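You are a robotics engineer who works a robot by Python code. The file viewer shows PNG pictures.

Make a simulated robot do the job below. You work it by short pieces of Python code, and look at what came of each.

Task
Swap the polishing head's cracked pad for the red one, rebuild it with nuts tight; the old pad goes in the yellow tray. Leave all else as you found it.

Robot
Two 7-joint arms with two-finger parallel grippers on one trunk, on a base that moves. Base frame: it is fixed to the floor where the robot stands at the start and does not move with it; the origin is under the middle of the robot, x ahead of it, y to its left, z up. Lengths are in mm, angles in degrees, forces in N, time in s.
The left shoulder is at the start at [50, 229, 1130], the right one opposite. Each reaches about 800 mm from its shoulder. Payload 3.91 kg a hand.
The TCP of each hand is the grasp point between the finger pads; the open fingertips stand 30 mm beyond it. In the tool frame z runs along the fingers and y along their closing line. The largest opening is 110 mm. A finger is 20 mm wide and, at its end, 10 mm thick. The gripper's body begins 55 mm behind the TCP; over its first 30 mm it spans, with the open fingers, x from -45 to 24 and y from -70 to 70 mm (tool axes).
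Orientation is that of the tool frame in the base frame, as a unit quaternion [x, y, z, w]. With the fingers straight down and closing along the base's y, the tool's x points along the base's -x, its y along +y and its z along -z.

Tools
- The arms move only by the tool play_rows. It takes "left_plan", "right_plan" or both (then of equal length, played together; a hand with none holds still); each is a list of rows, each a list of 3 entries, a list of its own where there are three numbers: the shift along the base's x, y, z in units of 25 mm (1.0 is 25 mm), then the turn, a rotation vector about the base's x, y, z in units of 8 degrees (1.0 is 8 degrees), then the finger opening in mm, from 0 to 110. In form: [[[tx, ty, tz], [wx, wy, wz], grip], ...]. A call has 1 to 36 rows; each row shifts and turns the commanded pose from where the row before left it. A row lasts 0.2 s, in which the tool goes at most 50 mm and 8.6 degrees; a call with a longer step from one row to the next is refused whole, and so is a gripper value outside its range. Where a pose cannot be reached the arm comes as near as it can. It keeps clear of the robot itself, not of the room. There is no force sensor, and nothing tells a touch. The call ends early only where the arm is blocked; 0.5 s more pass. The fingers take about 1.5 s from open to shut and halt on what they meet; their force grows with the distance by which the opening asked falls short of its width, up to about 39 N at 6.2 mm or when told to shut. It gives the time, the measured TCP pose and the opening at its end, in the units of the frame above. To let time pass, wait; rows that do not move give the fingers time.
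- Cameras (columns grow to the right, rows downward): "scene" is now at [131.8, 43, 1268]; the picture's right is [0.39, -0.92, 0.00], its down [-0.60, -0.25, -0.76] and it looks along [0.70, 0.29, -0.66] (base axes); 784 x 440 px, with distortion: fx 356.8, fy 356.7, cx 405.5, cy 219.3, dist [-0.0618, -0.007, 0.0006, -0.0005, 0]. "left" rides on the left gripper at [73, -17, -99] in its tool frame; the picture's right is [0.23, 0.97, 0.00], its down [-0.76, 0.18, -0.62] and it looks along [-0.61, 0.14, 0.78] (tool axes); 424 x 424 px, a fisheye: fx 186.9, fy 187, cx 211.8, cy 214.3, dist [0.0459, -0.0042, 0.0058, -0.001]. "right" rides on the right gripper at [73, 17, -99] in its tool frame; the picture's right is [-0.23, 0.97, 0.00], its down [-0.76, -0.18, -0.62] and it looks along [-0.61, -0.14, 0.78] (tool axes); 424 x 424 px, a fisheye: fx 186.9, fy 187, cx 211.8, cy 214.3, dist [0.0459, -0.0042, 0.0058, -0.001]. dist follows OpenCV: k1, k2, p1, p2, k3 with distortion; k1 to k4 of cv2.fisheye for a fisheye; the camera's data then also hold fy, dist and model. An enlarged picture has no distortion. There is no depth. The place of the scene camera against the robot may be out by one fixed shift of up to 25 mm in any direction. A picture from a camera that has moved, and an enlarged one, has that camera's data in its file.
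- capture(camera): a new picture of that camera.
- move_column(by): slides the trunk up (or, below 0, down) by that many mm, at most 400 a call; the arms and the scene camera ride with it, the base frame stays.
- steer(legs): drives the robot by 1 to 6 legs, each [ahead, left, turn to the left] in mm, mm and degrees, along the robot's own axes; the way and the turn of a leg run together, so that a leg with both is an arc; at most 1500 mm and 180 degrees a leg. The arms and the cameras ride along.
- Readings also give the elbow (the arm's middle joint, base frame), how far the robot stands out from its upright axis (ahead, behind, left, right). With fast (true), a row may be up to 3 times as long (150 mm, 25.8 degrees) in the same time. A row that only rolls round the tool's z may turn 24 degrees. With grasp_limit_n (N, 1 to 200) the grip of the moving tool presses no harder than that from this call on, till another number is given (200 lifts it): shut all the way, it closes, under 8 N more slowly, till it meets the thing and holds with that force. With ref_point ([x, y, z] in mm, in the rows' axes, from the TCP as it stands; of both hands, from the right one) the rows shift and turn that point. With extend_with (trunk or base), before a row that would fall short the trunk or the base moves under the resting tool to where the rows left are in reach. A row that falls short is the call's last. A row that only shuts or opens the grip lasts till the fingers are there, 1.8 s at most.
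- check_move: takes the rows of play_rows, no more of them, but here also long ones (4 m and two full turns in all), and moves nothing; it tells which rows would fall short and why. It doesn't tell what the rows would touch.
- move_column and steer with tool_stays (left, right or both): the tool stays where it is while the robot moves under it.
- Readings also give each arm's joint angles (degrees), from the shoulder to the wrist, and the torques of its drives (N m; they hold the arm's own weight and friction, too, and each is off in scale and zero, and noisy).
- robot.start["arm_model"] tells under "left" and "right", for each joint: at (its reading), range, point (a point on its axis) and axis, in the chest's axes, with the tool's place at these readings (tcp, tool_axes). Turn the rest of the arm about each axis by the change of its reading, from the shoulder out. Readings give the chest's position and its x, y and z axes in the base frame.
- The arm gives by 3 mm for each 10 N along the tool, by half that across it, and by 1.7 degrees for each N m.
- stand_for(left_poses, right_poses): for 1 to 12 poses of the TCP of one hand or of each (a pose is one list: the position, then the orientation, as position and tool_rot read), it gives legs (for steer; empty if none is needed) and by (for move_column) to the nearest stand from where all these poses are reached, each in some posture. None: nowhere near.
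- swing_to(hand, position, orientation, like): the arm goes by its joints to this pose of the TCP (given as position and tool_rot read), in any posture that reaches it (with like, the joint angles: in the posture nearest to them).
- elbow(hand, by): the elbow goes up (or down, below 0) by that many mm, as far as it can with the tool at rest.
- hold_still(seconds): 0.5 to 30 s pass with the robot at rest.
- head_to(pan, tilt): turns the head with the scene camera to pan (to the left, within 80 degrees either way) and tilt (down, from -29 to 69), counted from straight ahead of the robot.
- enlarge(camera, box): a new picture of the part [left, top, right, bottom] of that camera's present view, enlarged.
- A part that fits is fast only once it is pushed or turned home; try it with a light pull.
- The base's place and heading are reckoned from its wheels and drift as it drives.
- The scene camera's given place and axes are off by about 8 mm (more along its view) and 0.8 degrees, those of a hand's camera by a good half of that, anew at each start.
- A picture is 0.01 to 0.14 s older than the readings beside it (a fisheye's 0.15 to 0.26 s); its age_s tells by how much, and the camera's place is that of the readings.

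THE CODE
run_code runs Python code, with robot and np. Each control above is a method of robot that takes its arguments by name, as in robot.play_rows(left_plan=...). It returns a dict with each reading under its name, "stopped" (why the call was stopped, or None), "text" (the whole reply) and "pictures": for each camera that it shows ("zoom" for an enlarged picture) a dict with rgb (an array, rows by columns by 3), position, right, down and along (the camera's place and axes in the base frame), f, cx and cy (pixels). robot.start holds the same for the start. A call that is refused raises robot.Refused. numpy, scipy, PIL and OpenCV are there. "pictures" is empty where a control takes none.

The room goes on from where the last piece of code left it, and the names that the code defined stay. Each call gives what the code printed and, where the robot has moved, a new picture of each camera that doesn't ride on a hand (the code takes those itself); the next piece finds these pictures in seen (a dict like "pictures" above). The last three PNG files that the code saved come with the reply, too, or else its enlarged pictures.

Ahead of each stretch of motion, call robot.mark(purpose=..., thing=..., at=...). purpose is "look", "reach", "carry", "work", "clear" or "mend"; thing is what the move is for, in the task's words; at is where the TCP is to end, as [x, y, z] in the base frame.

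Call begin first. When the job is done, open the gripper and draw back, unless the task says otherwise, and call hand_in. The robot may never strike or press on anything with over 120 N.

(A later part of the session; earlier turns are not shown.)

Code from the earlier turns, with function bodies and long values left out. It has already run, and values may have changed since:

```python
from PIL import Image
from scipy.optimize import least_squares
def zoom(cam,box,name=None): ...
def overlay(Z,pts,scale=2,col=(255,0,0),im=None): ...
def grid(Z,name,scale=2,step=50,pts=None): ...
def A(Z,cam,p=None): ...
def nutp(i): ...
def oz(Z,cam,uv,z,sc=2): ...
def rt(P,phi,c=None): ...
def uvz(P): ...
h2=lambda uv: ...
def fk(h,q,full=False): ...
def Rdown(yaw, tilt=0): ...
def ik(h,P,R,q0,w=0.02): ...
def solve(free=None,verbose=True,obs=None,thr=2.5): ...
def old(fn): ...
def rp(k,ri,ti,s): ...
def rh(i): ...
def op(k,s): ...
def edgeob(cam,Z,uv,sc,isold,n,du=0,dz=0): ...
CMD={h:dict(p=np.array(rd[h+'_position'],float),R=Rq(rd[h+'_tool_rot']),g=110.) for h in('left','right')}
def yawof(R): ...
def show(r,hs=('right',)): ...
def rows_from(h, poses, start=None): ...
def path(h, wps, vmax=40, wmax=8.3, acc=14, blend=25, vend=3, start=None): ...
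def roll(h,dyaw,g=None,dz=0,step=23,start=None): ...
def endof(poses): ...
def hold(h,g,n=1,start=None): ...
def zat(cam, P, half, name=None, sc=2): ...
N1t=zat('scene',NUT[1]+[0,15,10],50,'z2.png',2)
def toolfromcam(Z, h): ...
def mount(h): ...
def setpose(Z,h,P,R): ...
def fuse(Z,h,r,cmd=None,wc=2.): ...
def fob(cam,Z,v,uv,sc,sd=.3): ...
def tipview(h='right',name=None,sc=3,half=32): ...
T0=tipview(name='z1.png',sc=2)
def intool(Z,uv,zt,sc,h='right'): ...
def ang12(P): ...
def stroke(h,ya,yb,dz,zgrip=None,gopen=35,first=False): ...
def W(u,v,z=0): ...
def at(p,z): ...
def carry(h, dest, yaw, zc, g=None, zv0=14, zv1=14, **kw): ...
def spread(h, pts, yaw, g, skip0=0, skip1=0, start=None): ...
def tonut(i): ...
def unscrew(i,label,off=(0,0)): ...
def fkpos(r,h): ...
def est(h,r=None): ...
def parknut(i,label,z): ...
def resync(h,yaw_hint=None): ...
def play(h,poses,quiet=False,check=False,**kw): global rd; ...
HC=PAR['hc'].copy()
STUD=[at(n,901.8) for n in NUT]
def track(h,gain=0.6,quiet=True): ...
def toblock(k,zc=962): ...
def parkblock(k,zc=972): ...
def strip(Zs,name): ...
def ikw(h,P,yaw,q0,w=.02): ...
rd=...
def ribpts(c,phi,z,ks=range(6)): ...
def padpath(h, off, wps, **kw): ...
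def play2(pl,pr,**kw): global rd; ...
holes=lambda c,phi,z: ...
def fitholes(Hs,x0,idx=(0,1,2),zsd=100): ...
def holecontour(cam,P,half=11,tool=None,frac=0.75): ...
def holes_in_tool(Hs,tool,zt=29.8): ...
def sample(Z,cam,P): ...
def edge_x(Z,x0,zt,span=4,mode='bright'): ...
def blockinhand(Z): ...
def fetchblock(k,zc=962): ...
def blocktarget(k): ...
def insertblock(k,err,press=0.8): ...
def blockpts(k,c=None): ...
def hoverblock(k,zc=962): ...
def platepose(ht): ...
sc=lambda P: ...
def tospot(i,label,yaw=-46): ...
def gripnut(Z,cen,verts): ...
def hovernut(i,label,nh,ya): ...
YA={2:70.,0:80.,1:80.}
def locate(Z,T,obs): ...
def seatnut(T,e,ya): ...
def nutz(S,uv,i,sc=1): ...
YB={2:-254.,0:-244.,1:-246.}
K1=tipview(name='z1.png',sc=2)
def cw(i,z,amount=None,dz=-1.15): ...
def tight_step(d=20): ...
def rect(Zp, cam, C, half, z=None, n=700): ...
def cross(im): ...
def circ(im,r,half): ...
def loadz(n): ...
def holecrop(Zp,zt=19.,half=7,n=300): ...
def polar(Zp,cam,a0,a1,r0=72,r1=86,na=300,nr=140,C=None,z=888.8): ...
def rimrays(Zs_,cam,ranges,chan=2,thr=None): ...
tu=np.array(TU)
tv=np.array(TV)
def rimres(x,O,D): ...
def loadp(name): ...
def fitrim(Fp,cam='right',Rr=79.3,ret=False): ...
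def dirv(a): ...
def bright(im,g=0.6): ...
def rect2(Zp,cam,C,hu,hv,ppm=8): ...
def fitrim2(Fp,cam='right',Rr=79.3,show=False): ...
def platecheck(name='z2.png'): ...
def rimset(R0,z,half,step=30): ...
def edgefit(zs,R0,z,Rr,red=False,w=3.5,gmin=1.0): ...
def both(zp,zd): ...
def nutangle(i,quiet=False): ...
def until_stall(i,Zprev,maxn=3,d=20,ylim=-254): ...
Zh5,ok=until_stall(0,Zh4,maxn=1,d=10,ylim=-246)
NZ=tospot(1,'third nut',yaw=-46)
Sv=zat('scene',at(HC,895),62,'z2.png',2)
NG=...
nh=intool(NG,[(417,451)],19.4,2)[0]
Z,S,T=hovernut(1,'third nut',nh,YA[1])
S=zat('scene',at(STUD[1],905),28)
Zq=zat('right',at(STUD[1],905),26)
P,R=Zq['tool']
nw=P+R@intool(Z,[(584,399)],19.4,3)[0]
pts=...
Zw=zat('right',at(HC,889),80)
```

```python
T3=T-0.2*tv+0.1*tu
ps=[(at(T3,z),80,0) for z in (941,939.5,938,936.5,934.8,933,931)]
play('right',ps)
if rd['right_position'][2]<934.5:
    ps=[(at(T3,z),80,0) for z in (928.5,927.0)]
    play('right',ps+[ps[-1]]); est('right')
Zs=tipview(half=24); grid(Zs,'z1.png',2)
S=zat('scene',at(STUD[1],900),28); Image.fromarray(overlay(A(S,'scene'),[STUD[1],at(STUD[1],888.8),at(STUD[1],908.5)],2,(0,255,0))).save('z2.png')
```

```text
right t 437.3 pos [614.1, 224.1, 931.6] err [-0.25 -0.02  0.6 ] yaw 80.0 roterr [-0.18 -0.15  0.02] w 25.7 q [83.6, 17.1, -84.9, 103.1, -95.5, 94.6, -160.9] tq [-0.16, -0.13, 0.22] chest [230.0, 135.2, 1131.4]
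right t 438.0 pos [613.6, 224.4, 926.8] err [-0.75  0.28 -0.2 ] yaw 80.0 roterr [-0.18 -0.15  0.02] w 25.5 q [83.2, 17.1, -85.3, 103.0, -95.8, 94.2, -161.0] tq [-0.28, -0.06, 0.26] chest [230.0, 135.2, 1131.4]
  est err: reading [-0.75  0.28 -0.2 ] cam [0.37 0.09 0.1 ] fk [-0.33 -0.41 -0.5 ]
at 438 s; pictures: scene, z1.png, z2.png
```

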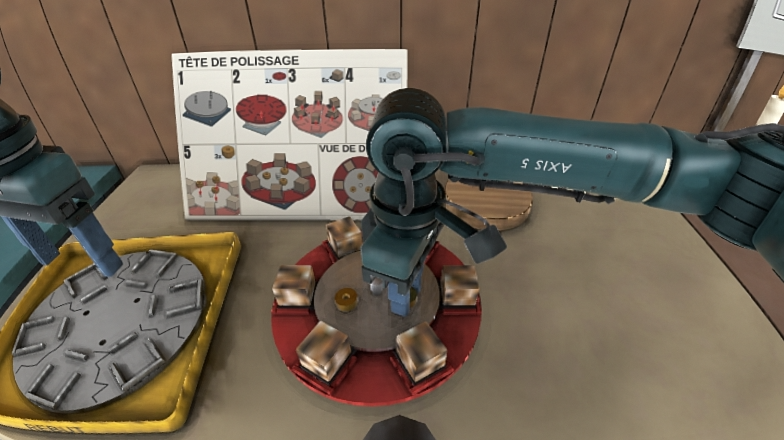

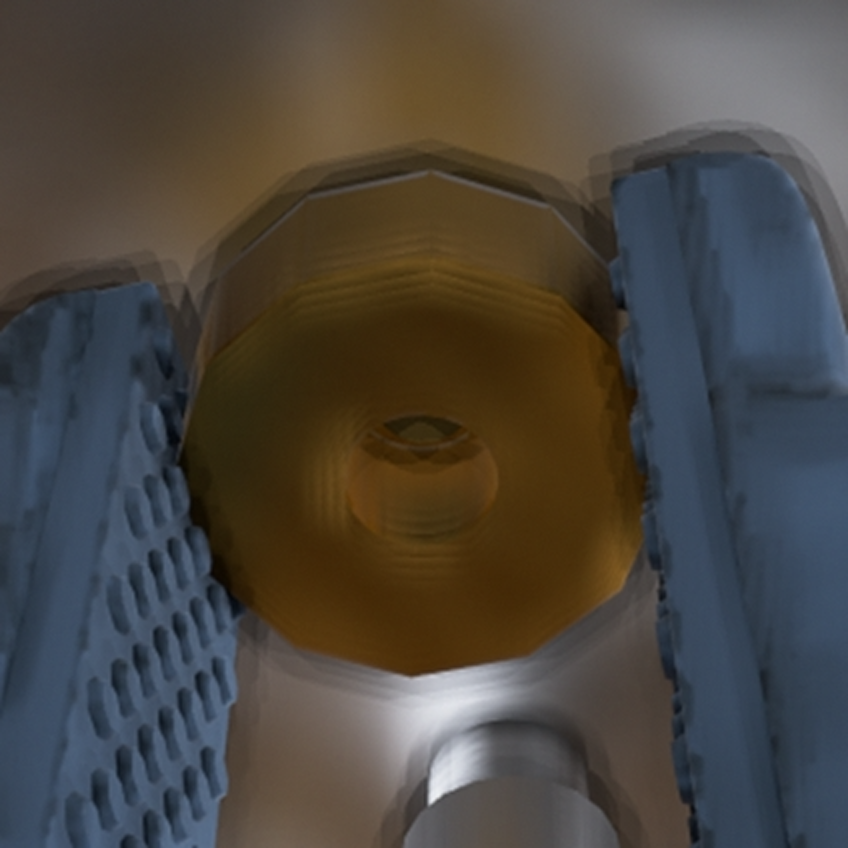

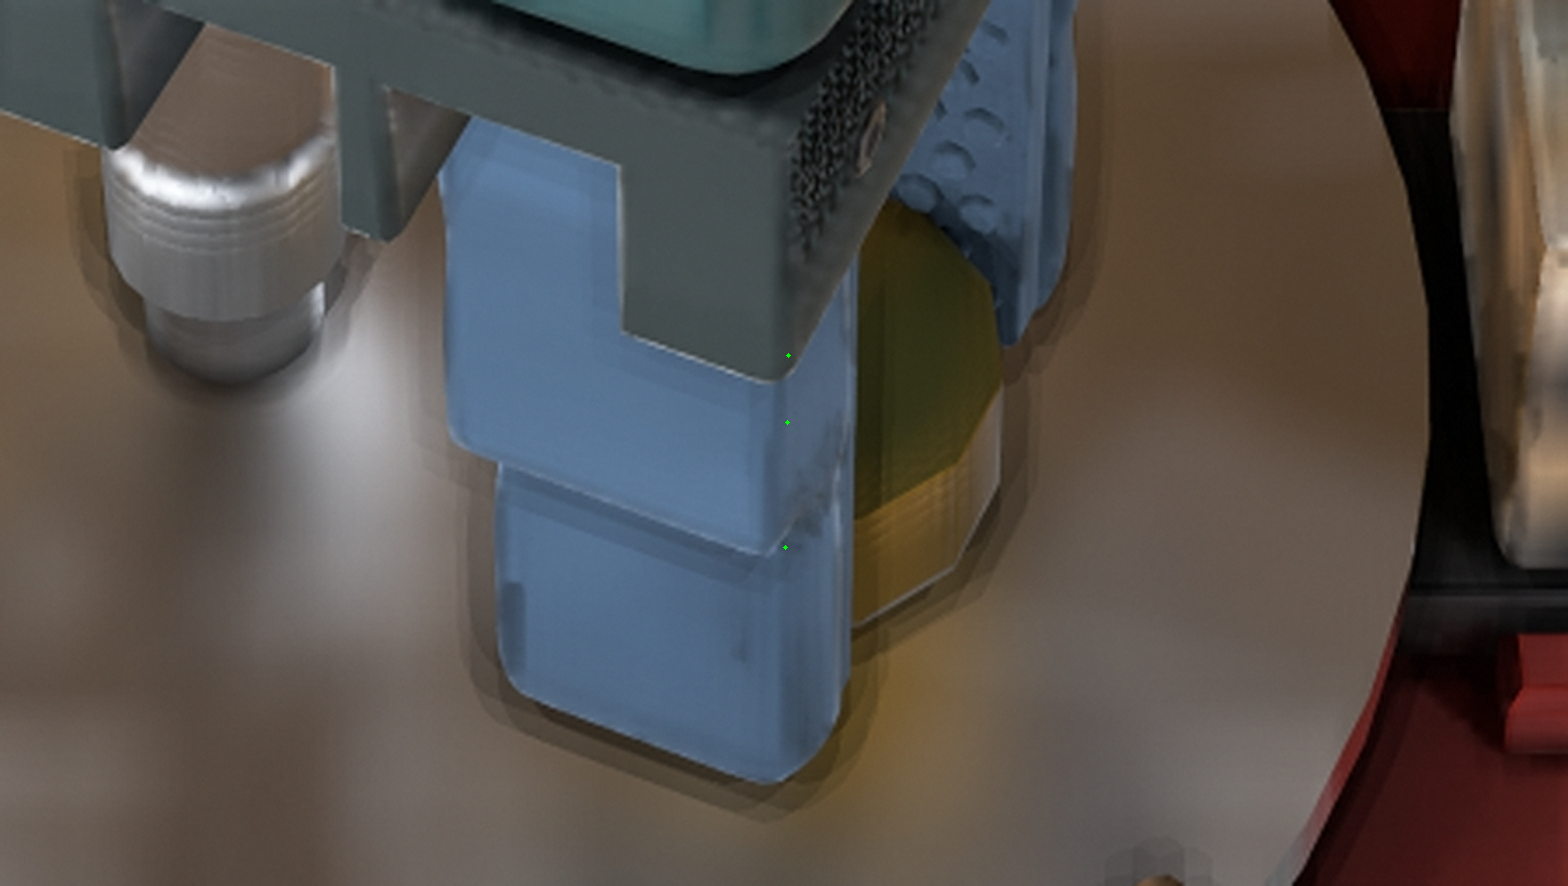

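```python
robot.mark(purpose='work',thing='third nut',at=at(STUD[1],924).tolist())
ps=roll('right',-20,step=10,dz=-0.3); ps+=roll('right',YB[1]-YA[1]+20,dz=-1.2,start=endof(ps))
off=Rdown(80).T@(at(STUD[1],0)-at(T3,0)); off[2]=0
ps2=[(at(at(STUD[1],0)-Rdown(y)@off,p[2]),y,g) for p,y,g in ps]
try:
    play('right',ps2+hold('right',0,1,endof(ps2)))
except robot.Refused as ex:
    print('refused',str(ex)[:200]); play('right',ps+hold('right',0,1,endof(ps)))
Zs1=nutangle(1)
Image.fromarray(np.hstack([holecrop(z) for z in (T0,K1,Zs,Zs1)])).save('z1.png'); print(CMD['right']['p'])
```

```text
right t 441.7 pos [614.2, 223.5, 926.0] err [-0.95 -0.76  0.5 ] yaw -246.0 roterr [-0.16 -0.03 -0.08] w 25.1 q [76.6, 16.3, -78.5, 102.8, -101.0, 100.2, 164.1] tq [-0.82, -0.35, 0.28] chest [229.2, 136.1, 1133.3]
  nut angle in tool 21.0 world 2.7 fit 0.113 vs worst 0.705 torque 0.28
[615.15 224.26 925.5 ]
at 442 s; pictures: scene, z1.png
```

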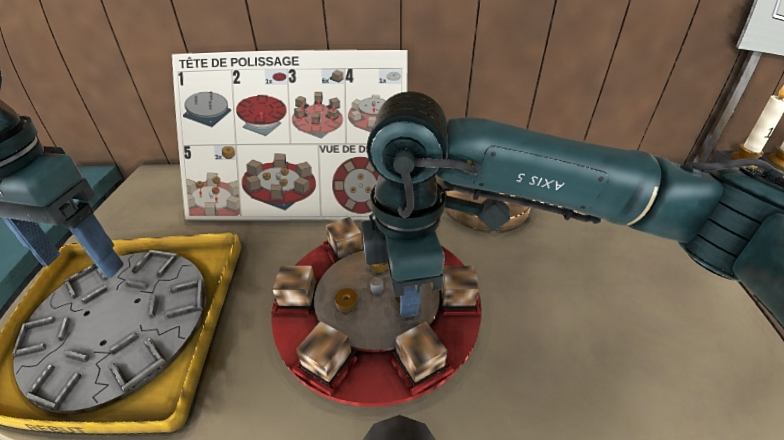

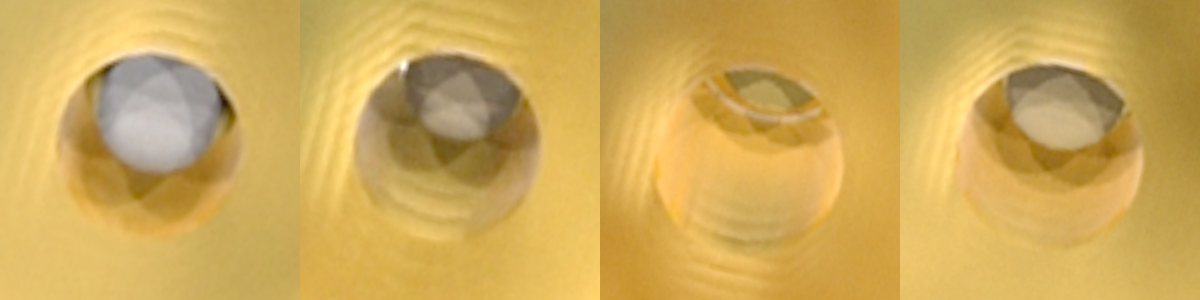

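```python
def stroke2(i,ya,yb,zgrip,dz,slow=0):
    c=CMD['right']; ps=hold('right',35); p0=c['p'].copy(); p1=at(STUD[i],zgrip)
    r_=roll('right',ya-c['yaw'],g=35); ps+=[(p0+(p1-p0)*(k+1)/len(r_),y,g) for k,(p,y,g) in enumerate(r_)]
    ps+=hold('right',35,1,endof(ps)); ps+=hold('right',0,1,endof(ps))
    ps+=roll('right',yb-ya,g=0,dz=dz,start=endof(ps)); ps+=hold('right',0,1,endof(ps)); return ps
def flat_yaw(w,near):
    y=(w+15)%30; return y+30*np.floor((near-y)/30)
play('right',stroke2(1,flat_yaw(Zs1['w'],81),-246,925.8,-1.12)); Zs2=nutangle(1)
print(flat_yaw(Zs2['w'],81))
play('right',stroke2(1,flat_yaw(Zs2['w'],83),-246,924.7,-1.12)); Zs3=nutangle(1)
Image.fromarray(np.hstack([holecrop(z) for z in (T0,Zs1,Zs2,Zs3)])).save('z1.png')
```

```text
right t 449.5 pos [615.5, 224.8, 923.8] err [ 0.98 -0.7  -0.88] yaw -246.0 roterr [ 0.1  -0.06 -0.17] w 25.1 q [76.2, 16.2, -78.2, 102.8, -101.5, 100.3, 164.1] tq [-0.94, -0.42, 0.28] chest [229.1, 135.9, 1133.3]
  nut angle in tool 9.0 world 14.8 fit 0.055 vs worst 0.684 torque 0.28
59.80730096715013
right t 457.2 pos [614.3, 225.5, 922.9] err [-0.22  0.   -0.68] yaw -246.0 roterr [0.   0.   0.08] w 25.2 q [76.6, 16.3, -78.8, 102.9, -101.0, 99.8, 164.1] tq [-0.81, -0.05, 0.22] chest [231.0, 136.1, 1132.4]
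  nut angle in tool 20.0 world 4.0 fit 0.033 vs worst 0.697 torque 0.22
at 457 s; pictures: scene, z1.png
```

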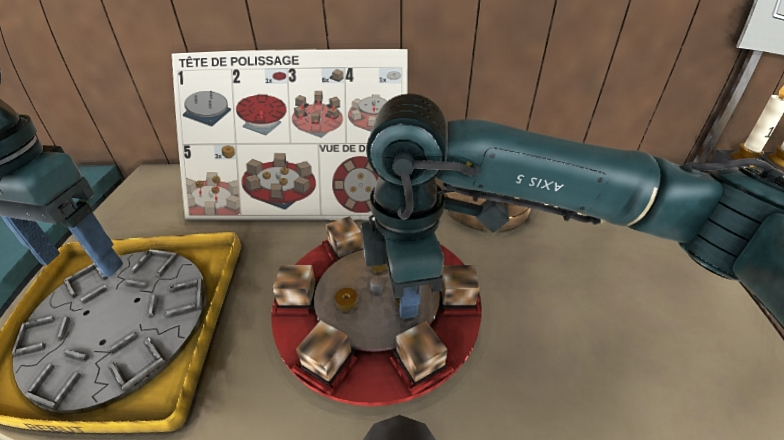

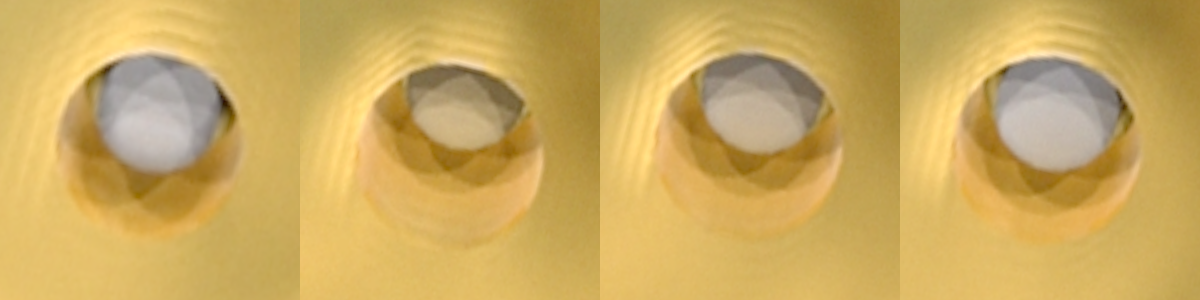

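```python
ya=flat_yaw(Zs3['w'],50); print(ya)
play('right',stroke2(1,ya,ya-195,923.8,-0.62)); Zs4=nutangle(1)
Zs5,ok=until_stall(1,Zs4,maxn=5,d=20,ylim=-247); print(ok)
Image.fromarray(np.hstack([holecrop(z) for z in (T0,Zh5,Zs4,Zs5)])).save('z1.png'); grid(Zs5,'z2.png',2)
```

```text
48.97140963392229
right t 463.3 pos [616.2, 225.5, 922.0] err [ 1.68  0.   -1.18] yaw -146.0 roterr [ 0.07 -0.22  0.58] w 25.2 q [80.6, 16.7, -83.3, 102.5, -98.1, 95.8, 64.0] tq [0.03, -0.22, 0.62] chest [231.3, 136.2, 1132.4]
  nut angle in tool 24.0 world 10.5 fit 0.083 vs worst 0.665 torque 0.62
right t 464.0 pos [616.4, 225.0, 922.0] err [ 1.88 -0.5  -1.13] yaw -166.0 roterr [-0.1  -0.13  1.54] w 25.3 q [79.9, 16.7, -82.6, 102.5, -98.7, 96.6, 82.9] tq [-0.15, -0.19, 0.85] chest [231.3, 136.0, 1132.4]
  nut angle in tool 21.0 world 24.5 fit 0.066 vs worst 0.715 torque 0.85
   nut moved 16.0
right t 464.8 pos [614.7, 224.9, 922.3] err [ 0.18 -0.6  -0.78] yaw -186.0 roterr [-0.12 -0.11  0.64] w 26.7 q [79.0, 16.6, -81.6, 102.6, -99.3, 97.5, 103.7] tq [-0.22, -0.45, 0.51] chest [231.2, 135.8, 1132.4]
  nut angle in tool 29.0 world 25.6 fit 0.039 vs worst 0.642 torque 0.51
   nut moved -1.0
True
at 465 s; pictures: scene, z1.png, z2.png
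```

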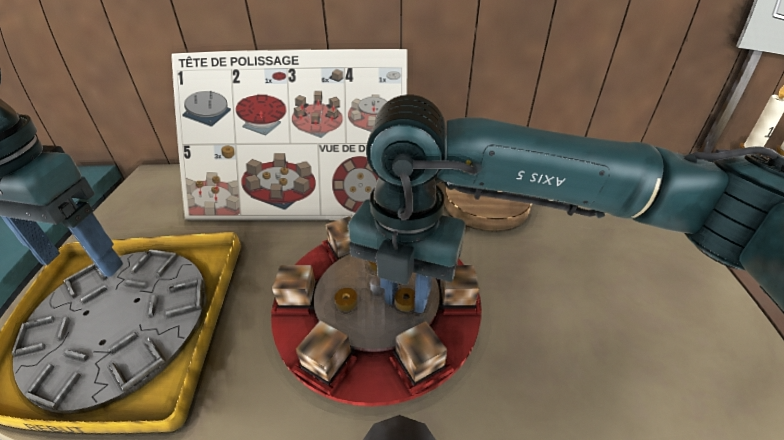

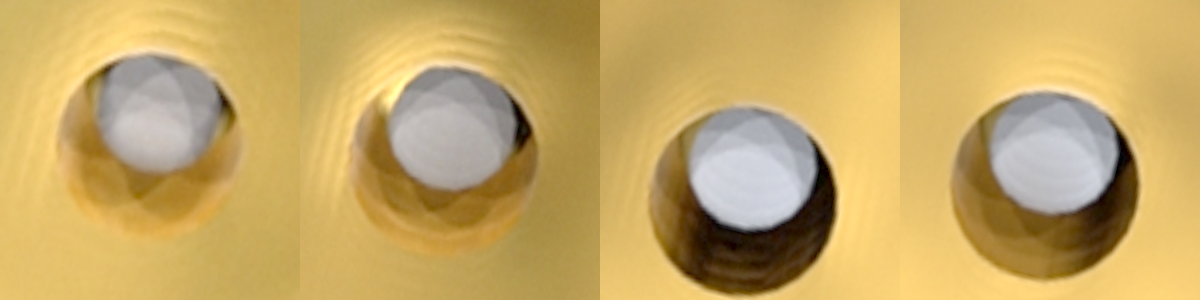

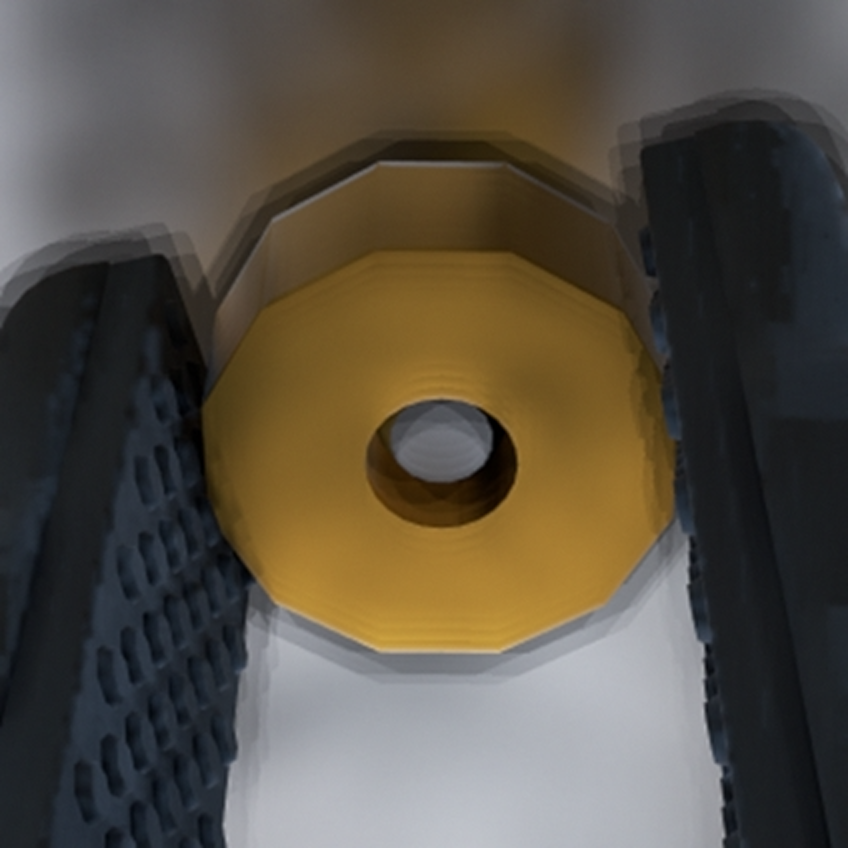

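```python
robot.mark(purpose='reach',thing='first nut',at=at(STUD[2],923.3).tolist())
play('right',hold('right',36,1),quiet=True); track('right',0.6); c=CMD['right']
ps=path('right',[(at(c['p'],948),c['yaw']+12,36),(at(STUD[2],948),-140,36),(at(STUD[2],923.3),-130,36)],blend=6,wmax=8.4,acc=18)
print(len(ps))
play('right',ps+hold('right',36,1,endof(ps))); est('right')
Zg=nutangle(2); grid(Zg,'z1.png',2)
```

```text
10
right t 467.7 pos [668.0, 276.0, 923.6] err [1.32 0.14 0.3 ] yaw -130.0 roterr [-0.26  0.01  0.05] w 36.0 q [82.5, 7.4, -83.7, 82.3, -98.0, 94.3, 37.7] tq [-0.21, -0.17, 0.23] chest [231.2, 136.1, 1132.4]
  est err: reading [1.32 0.14 0.3 ] cam [-0.41  2.1  -0.78] fk [1.48 0.83 0.19]
  nut angle in tool 11.0 world 9.1 fit 0.029 vs worst 0.633 torque 0.23
at 468 s; pictures: scene, z1.png
```

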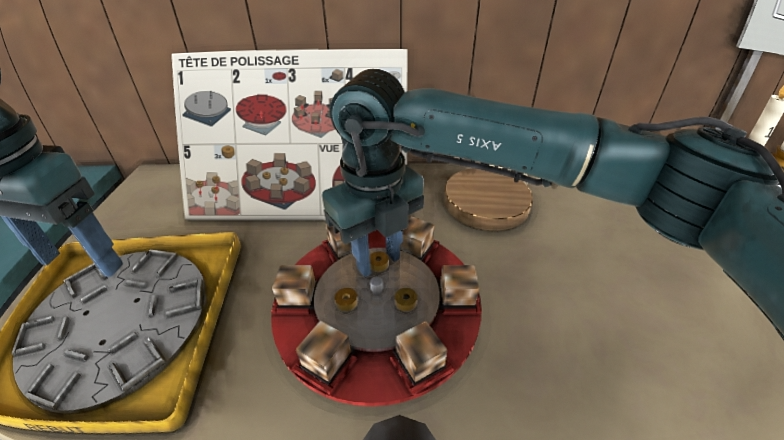

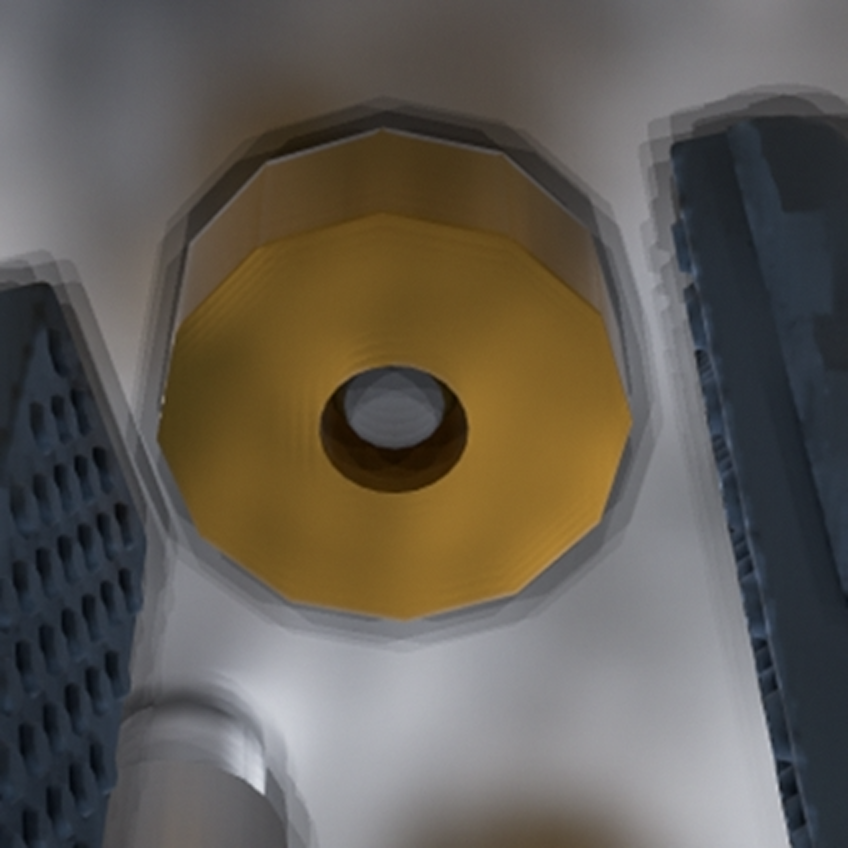

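```python
robot.mark(purpose='work',thing='first nut',at=at(STUD[2],923.2).tolist())
ps=hold('right',0,1); ps+=roll('right',-20,g=0,step=10,dz=-0.05,start=endof(ps)); ps+=hold('right',0,1,endof(ps))
play('right',ps); Zh=nutangle(2); m=(Zg['w']-Zh['w']+5)%30-5; print('moved',m)
if m>=3: Zh6,ok=until_stall(2,Zh,maxn=3,d=20); print(ok)
else: Zh6=Zh
Image.fromarray(np.hstack([holecrop(z) for z in (T0,Zg,Zh,Zh6)])).save('z1.png')
```

```text
right t 469.2 pos [666.1, 275.8, 922.6] err [-0.58 -0.06 -0.65] yaw -150.0 roterr [0.   0.   0.85] w 25.1 q [82.0, 7.5, -83.1, 82.6, -98.7, 94.8, 57.0] tq [0.05, -0.18, 0.62] chest [231.3, 136.1, 1132.4]
  nut angle in tool 24.0 world 6.8 fit 0.019 vs worst 0.680 torque 0.62
moved 2.293298531778902
at 469 s; pictures: scene, z1.png
```

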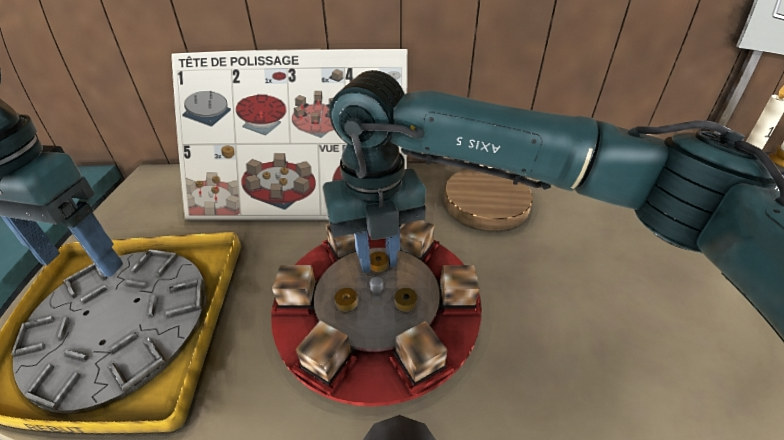

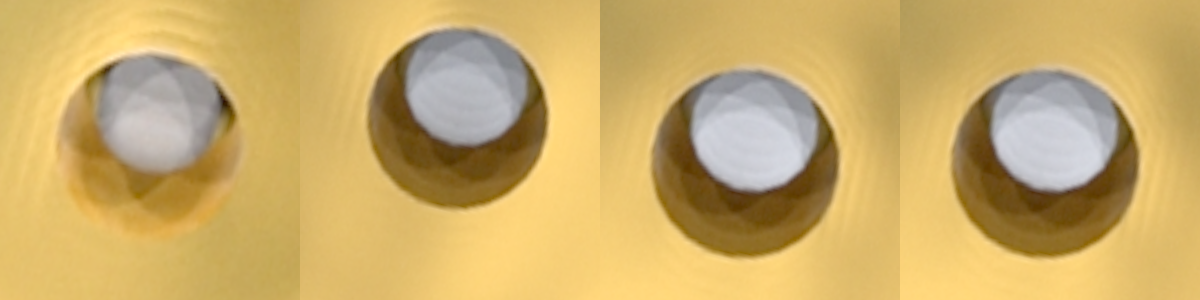

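```python
Zh6,ok=until_stall(2,Zh,maxn=2,d=20); print(ok)
Image.fromarray(np.hstack([holecrop(z) for z in (T0,Zh,Zh6)])).save('z1.png')
```

```text
right t 470.0 pos [665.9, 275.6, 922.6] err [-0.78 -0.26 -0.6 ] yaw -170.0 roterr [-0.11 -0.01  1.25] w 26.2 q [81.4, 7.5, -82.4, 82.7, -99.3, 95.4, 76.6] tq [-0.3, -0.04, 0.74] chest [231.2, 136.1, 1132.4]
  nut angle in tool 20.0 world 21.3 fit 0.038 vs worst 0.697 torque 0.74
   nut moved 15.5
right t 470.7 pos [665.7, 275.7, 922.6] err [-0.98 -0.16 -0.55] yaw -190.0 roterr [0.   0.   0.71] w 27.0 q [80.7, 7.4, -81.5, 82.8, -100.0, 96.0, 97.1] tq [-0.31, 0.01, 0.46] chest [231.2, 136.2, 1132.4]
  nut angle in tool 1.0 world 19.6 fit 0.037 vs worst 0.661 torque 0.46
   nut moved 1.6
True
at 471 s; pictures: scene, z1.png
```

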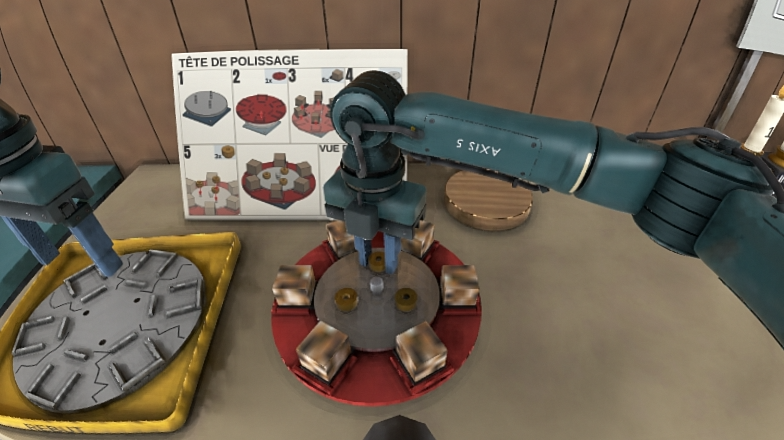

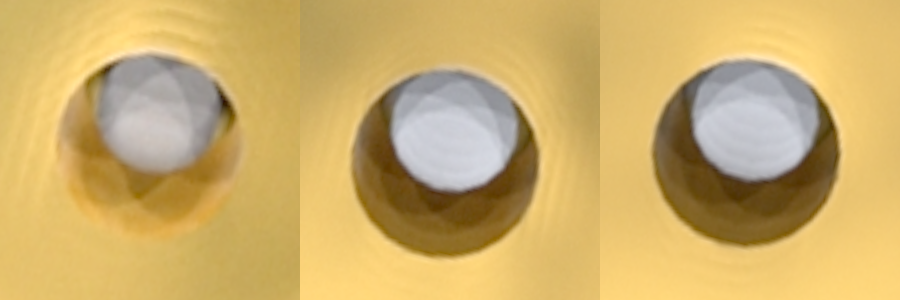

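```python
END=W(540,-120,1020)
robot.mark(purpose='clear',thing='polishing head',at=np.array(END).tolist())
play('right',hold('right',36,1),quiet=True); track('right',0.5); c=CMD['right']
ps=path('right',[(at(c['p'],960),c['yaw'],36),(at(c['p'],1005),c['yaw']+10,55),(END,-100,80)],blend=30,wmax=8.4,acc=18)
play('right',ps+hold('right',80,1,endof(ps)))
Sv=zat('scene',at(HC,890),115,'z1.png',2)
Sv2=zat('scene',at(HC,895),62)
Image.fromarray(np.vstack([np.hstack([cross(rect(Zp,'scene',at(STUD[i],904.8),20,n=400)) for i in (0,1,2)]) for Zp in (N1t,Sv2)])).save('z2.png')
St=zoom('scene',[0,200,300,440]); grid(St,'z3.png',2)
```

```text
right t 474.6 pos [553.1, 14.6, 1021.1] err [0.11 0.4  1.1 ] yaw -100.0 roterr [ 0.38 -0.28  0.02] w 78.4 q [91.1, 58.0, -70.5, 139.3, -74.1, 102.5, 16.7] tq [-0.13, -0.12, 0.2] chest [228.7, 137.2, 1129.7]
at 475 s; pictures: scene, z1.png, z2.png, z3.png
```

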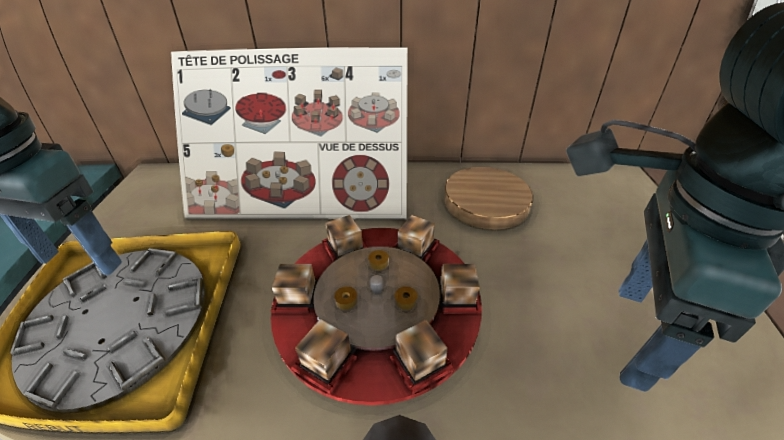

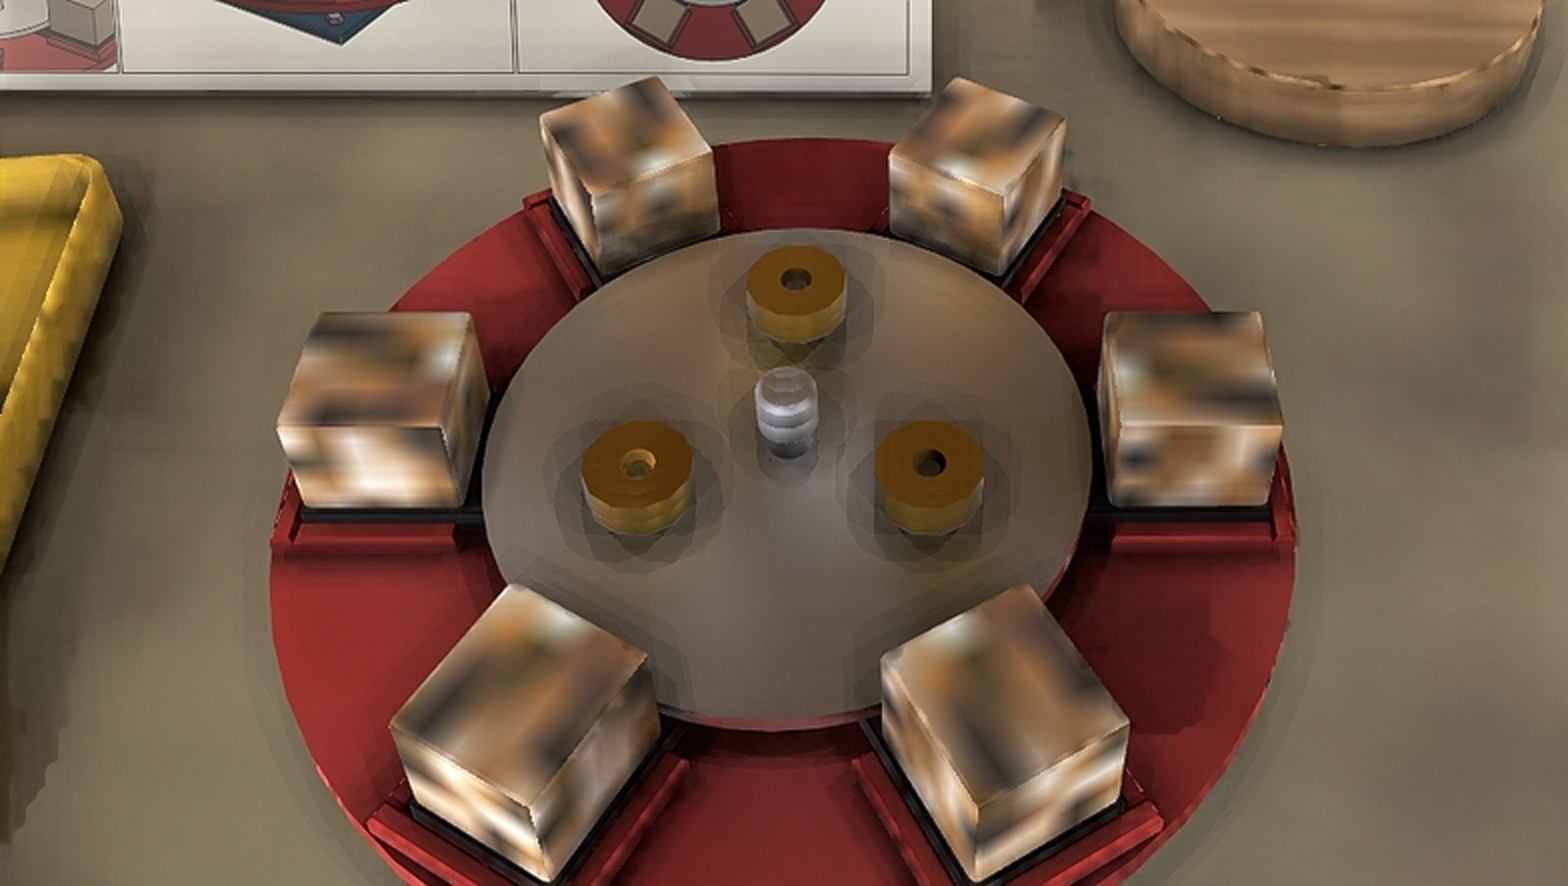

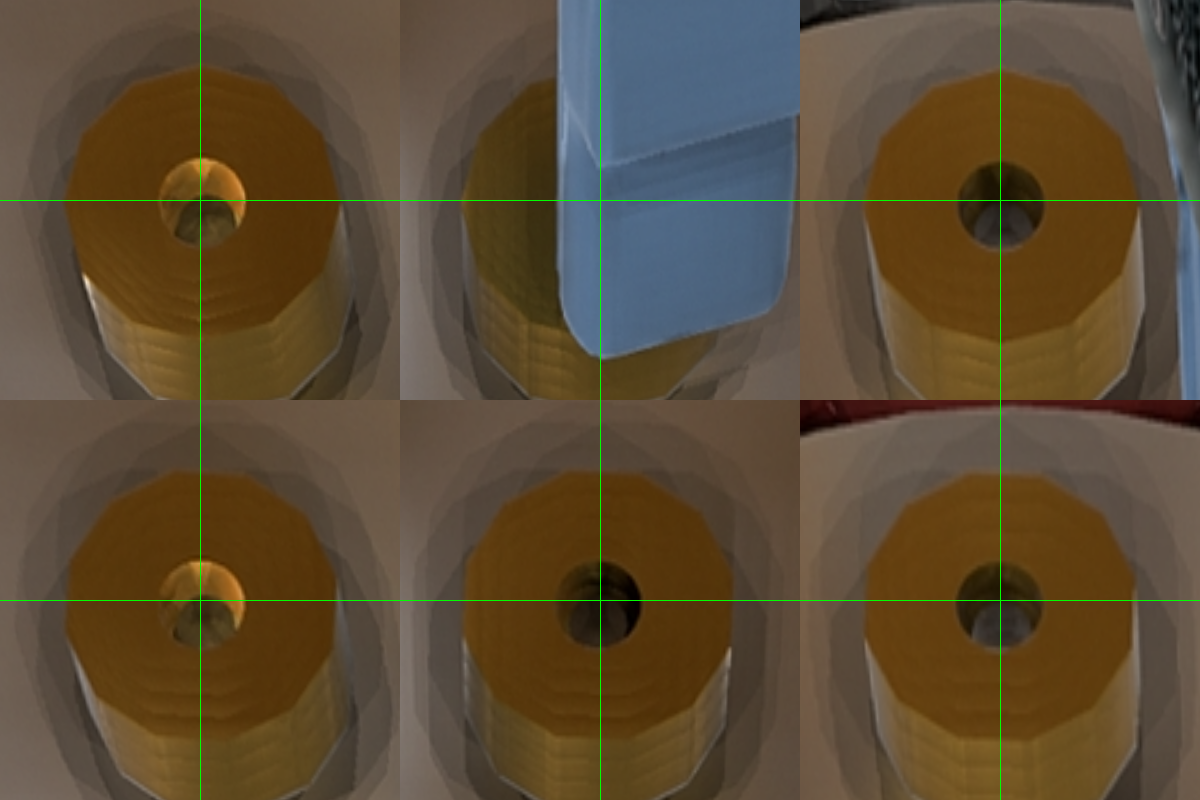

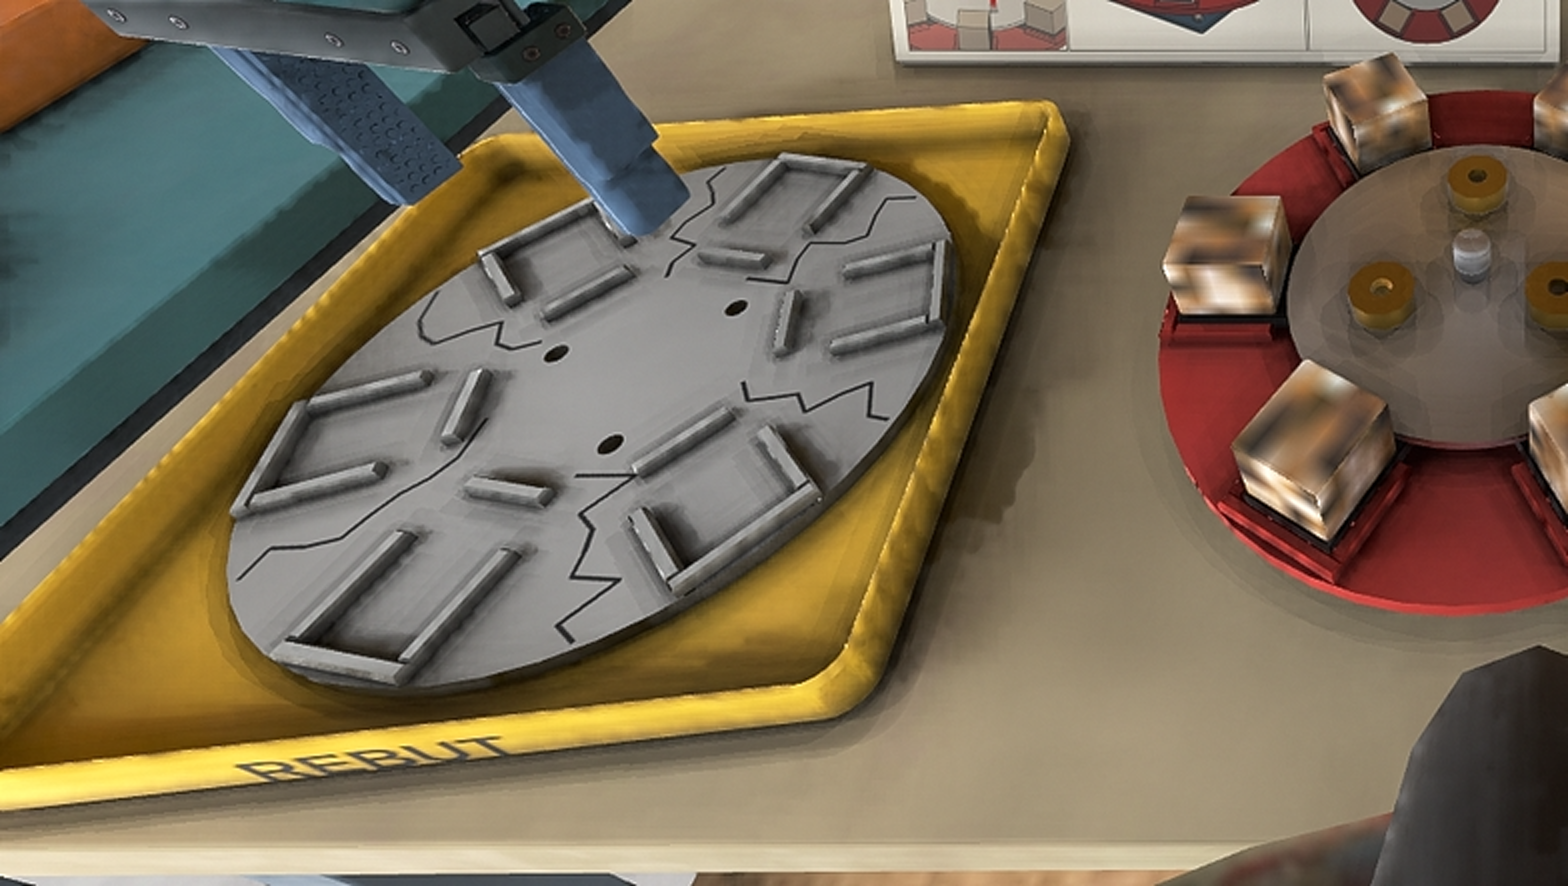

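Request:
hand_in()

```text
Handed in.
```

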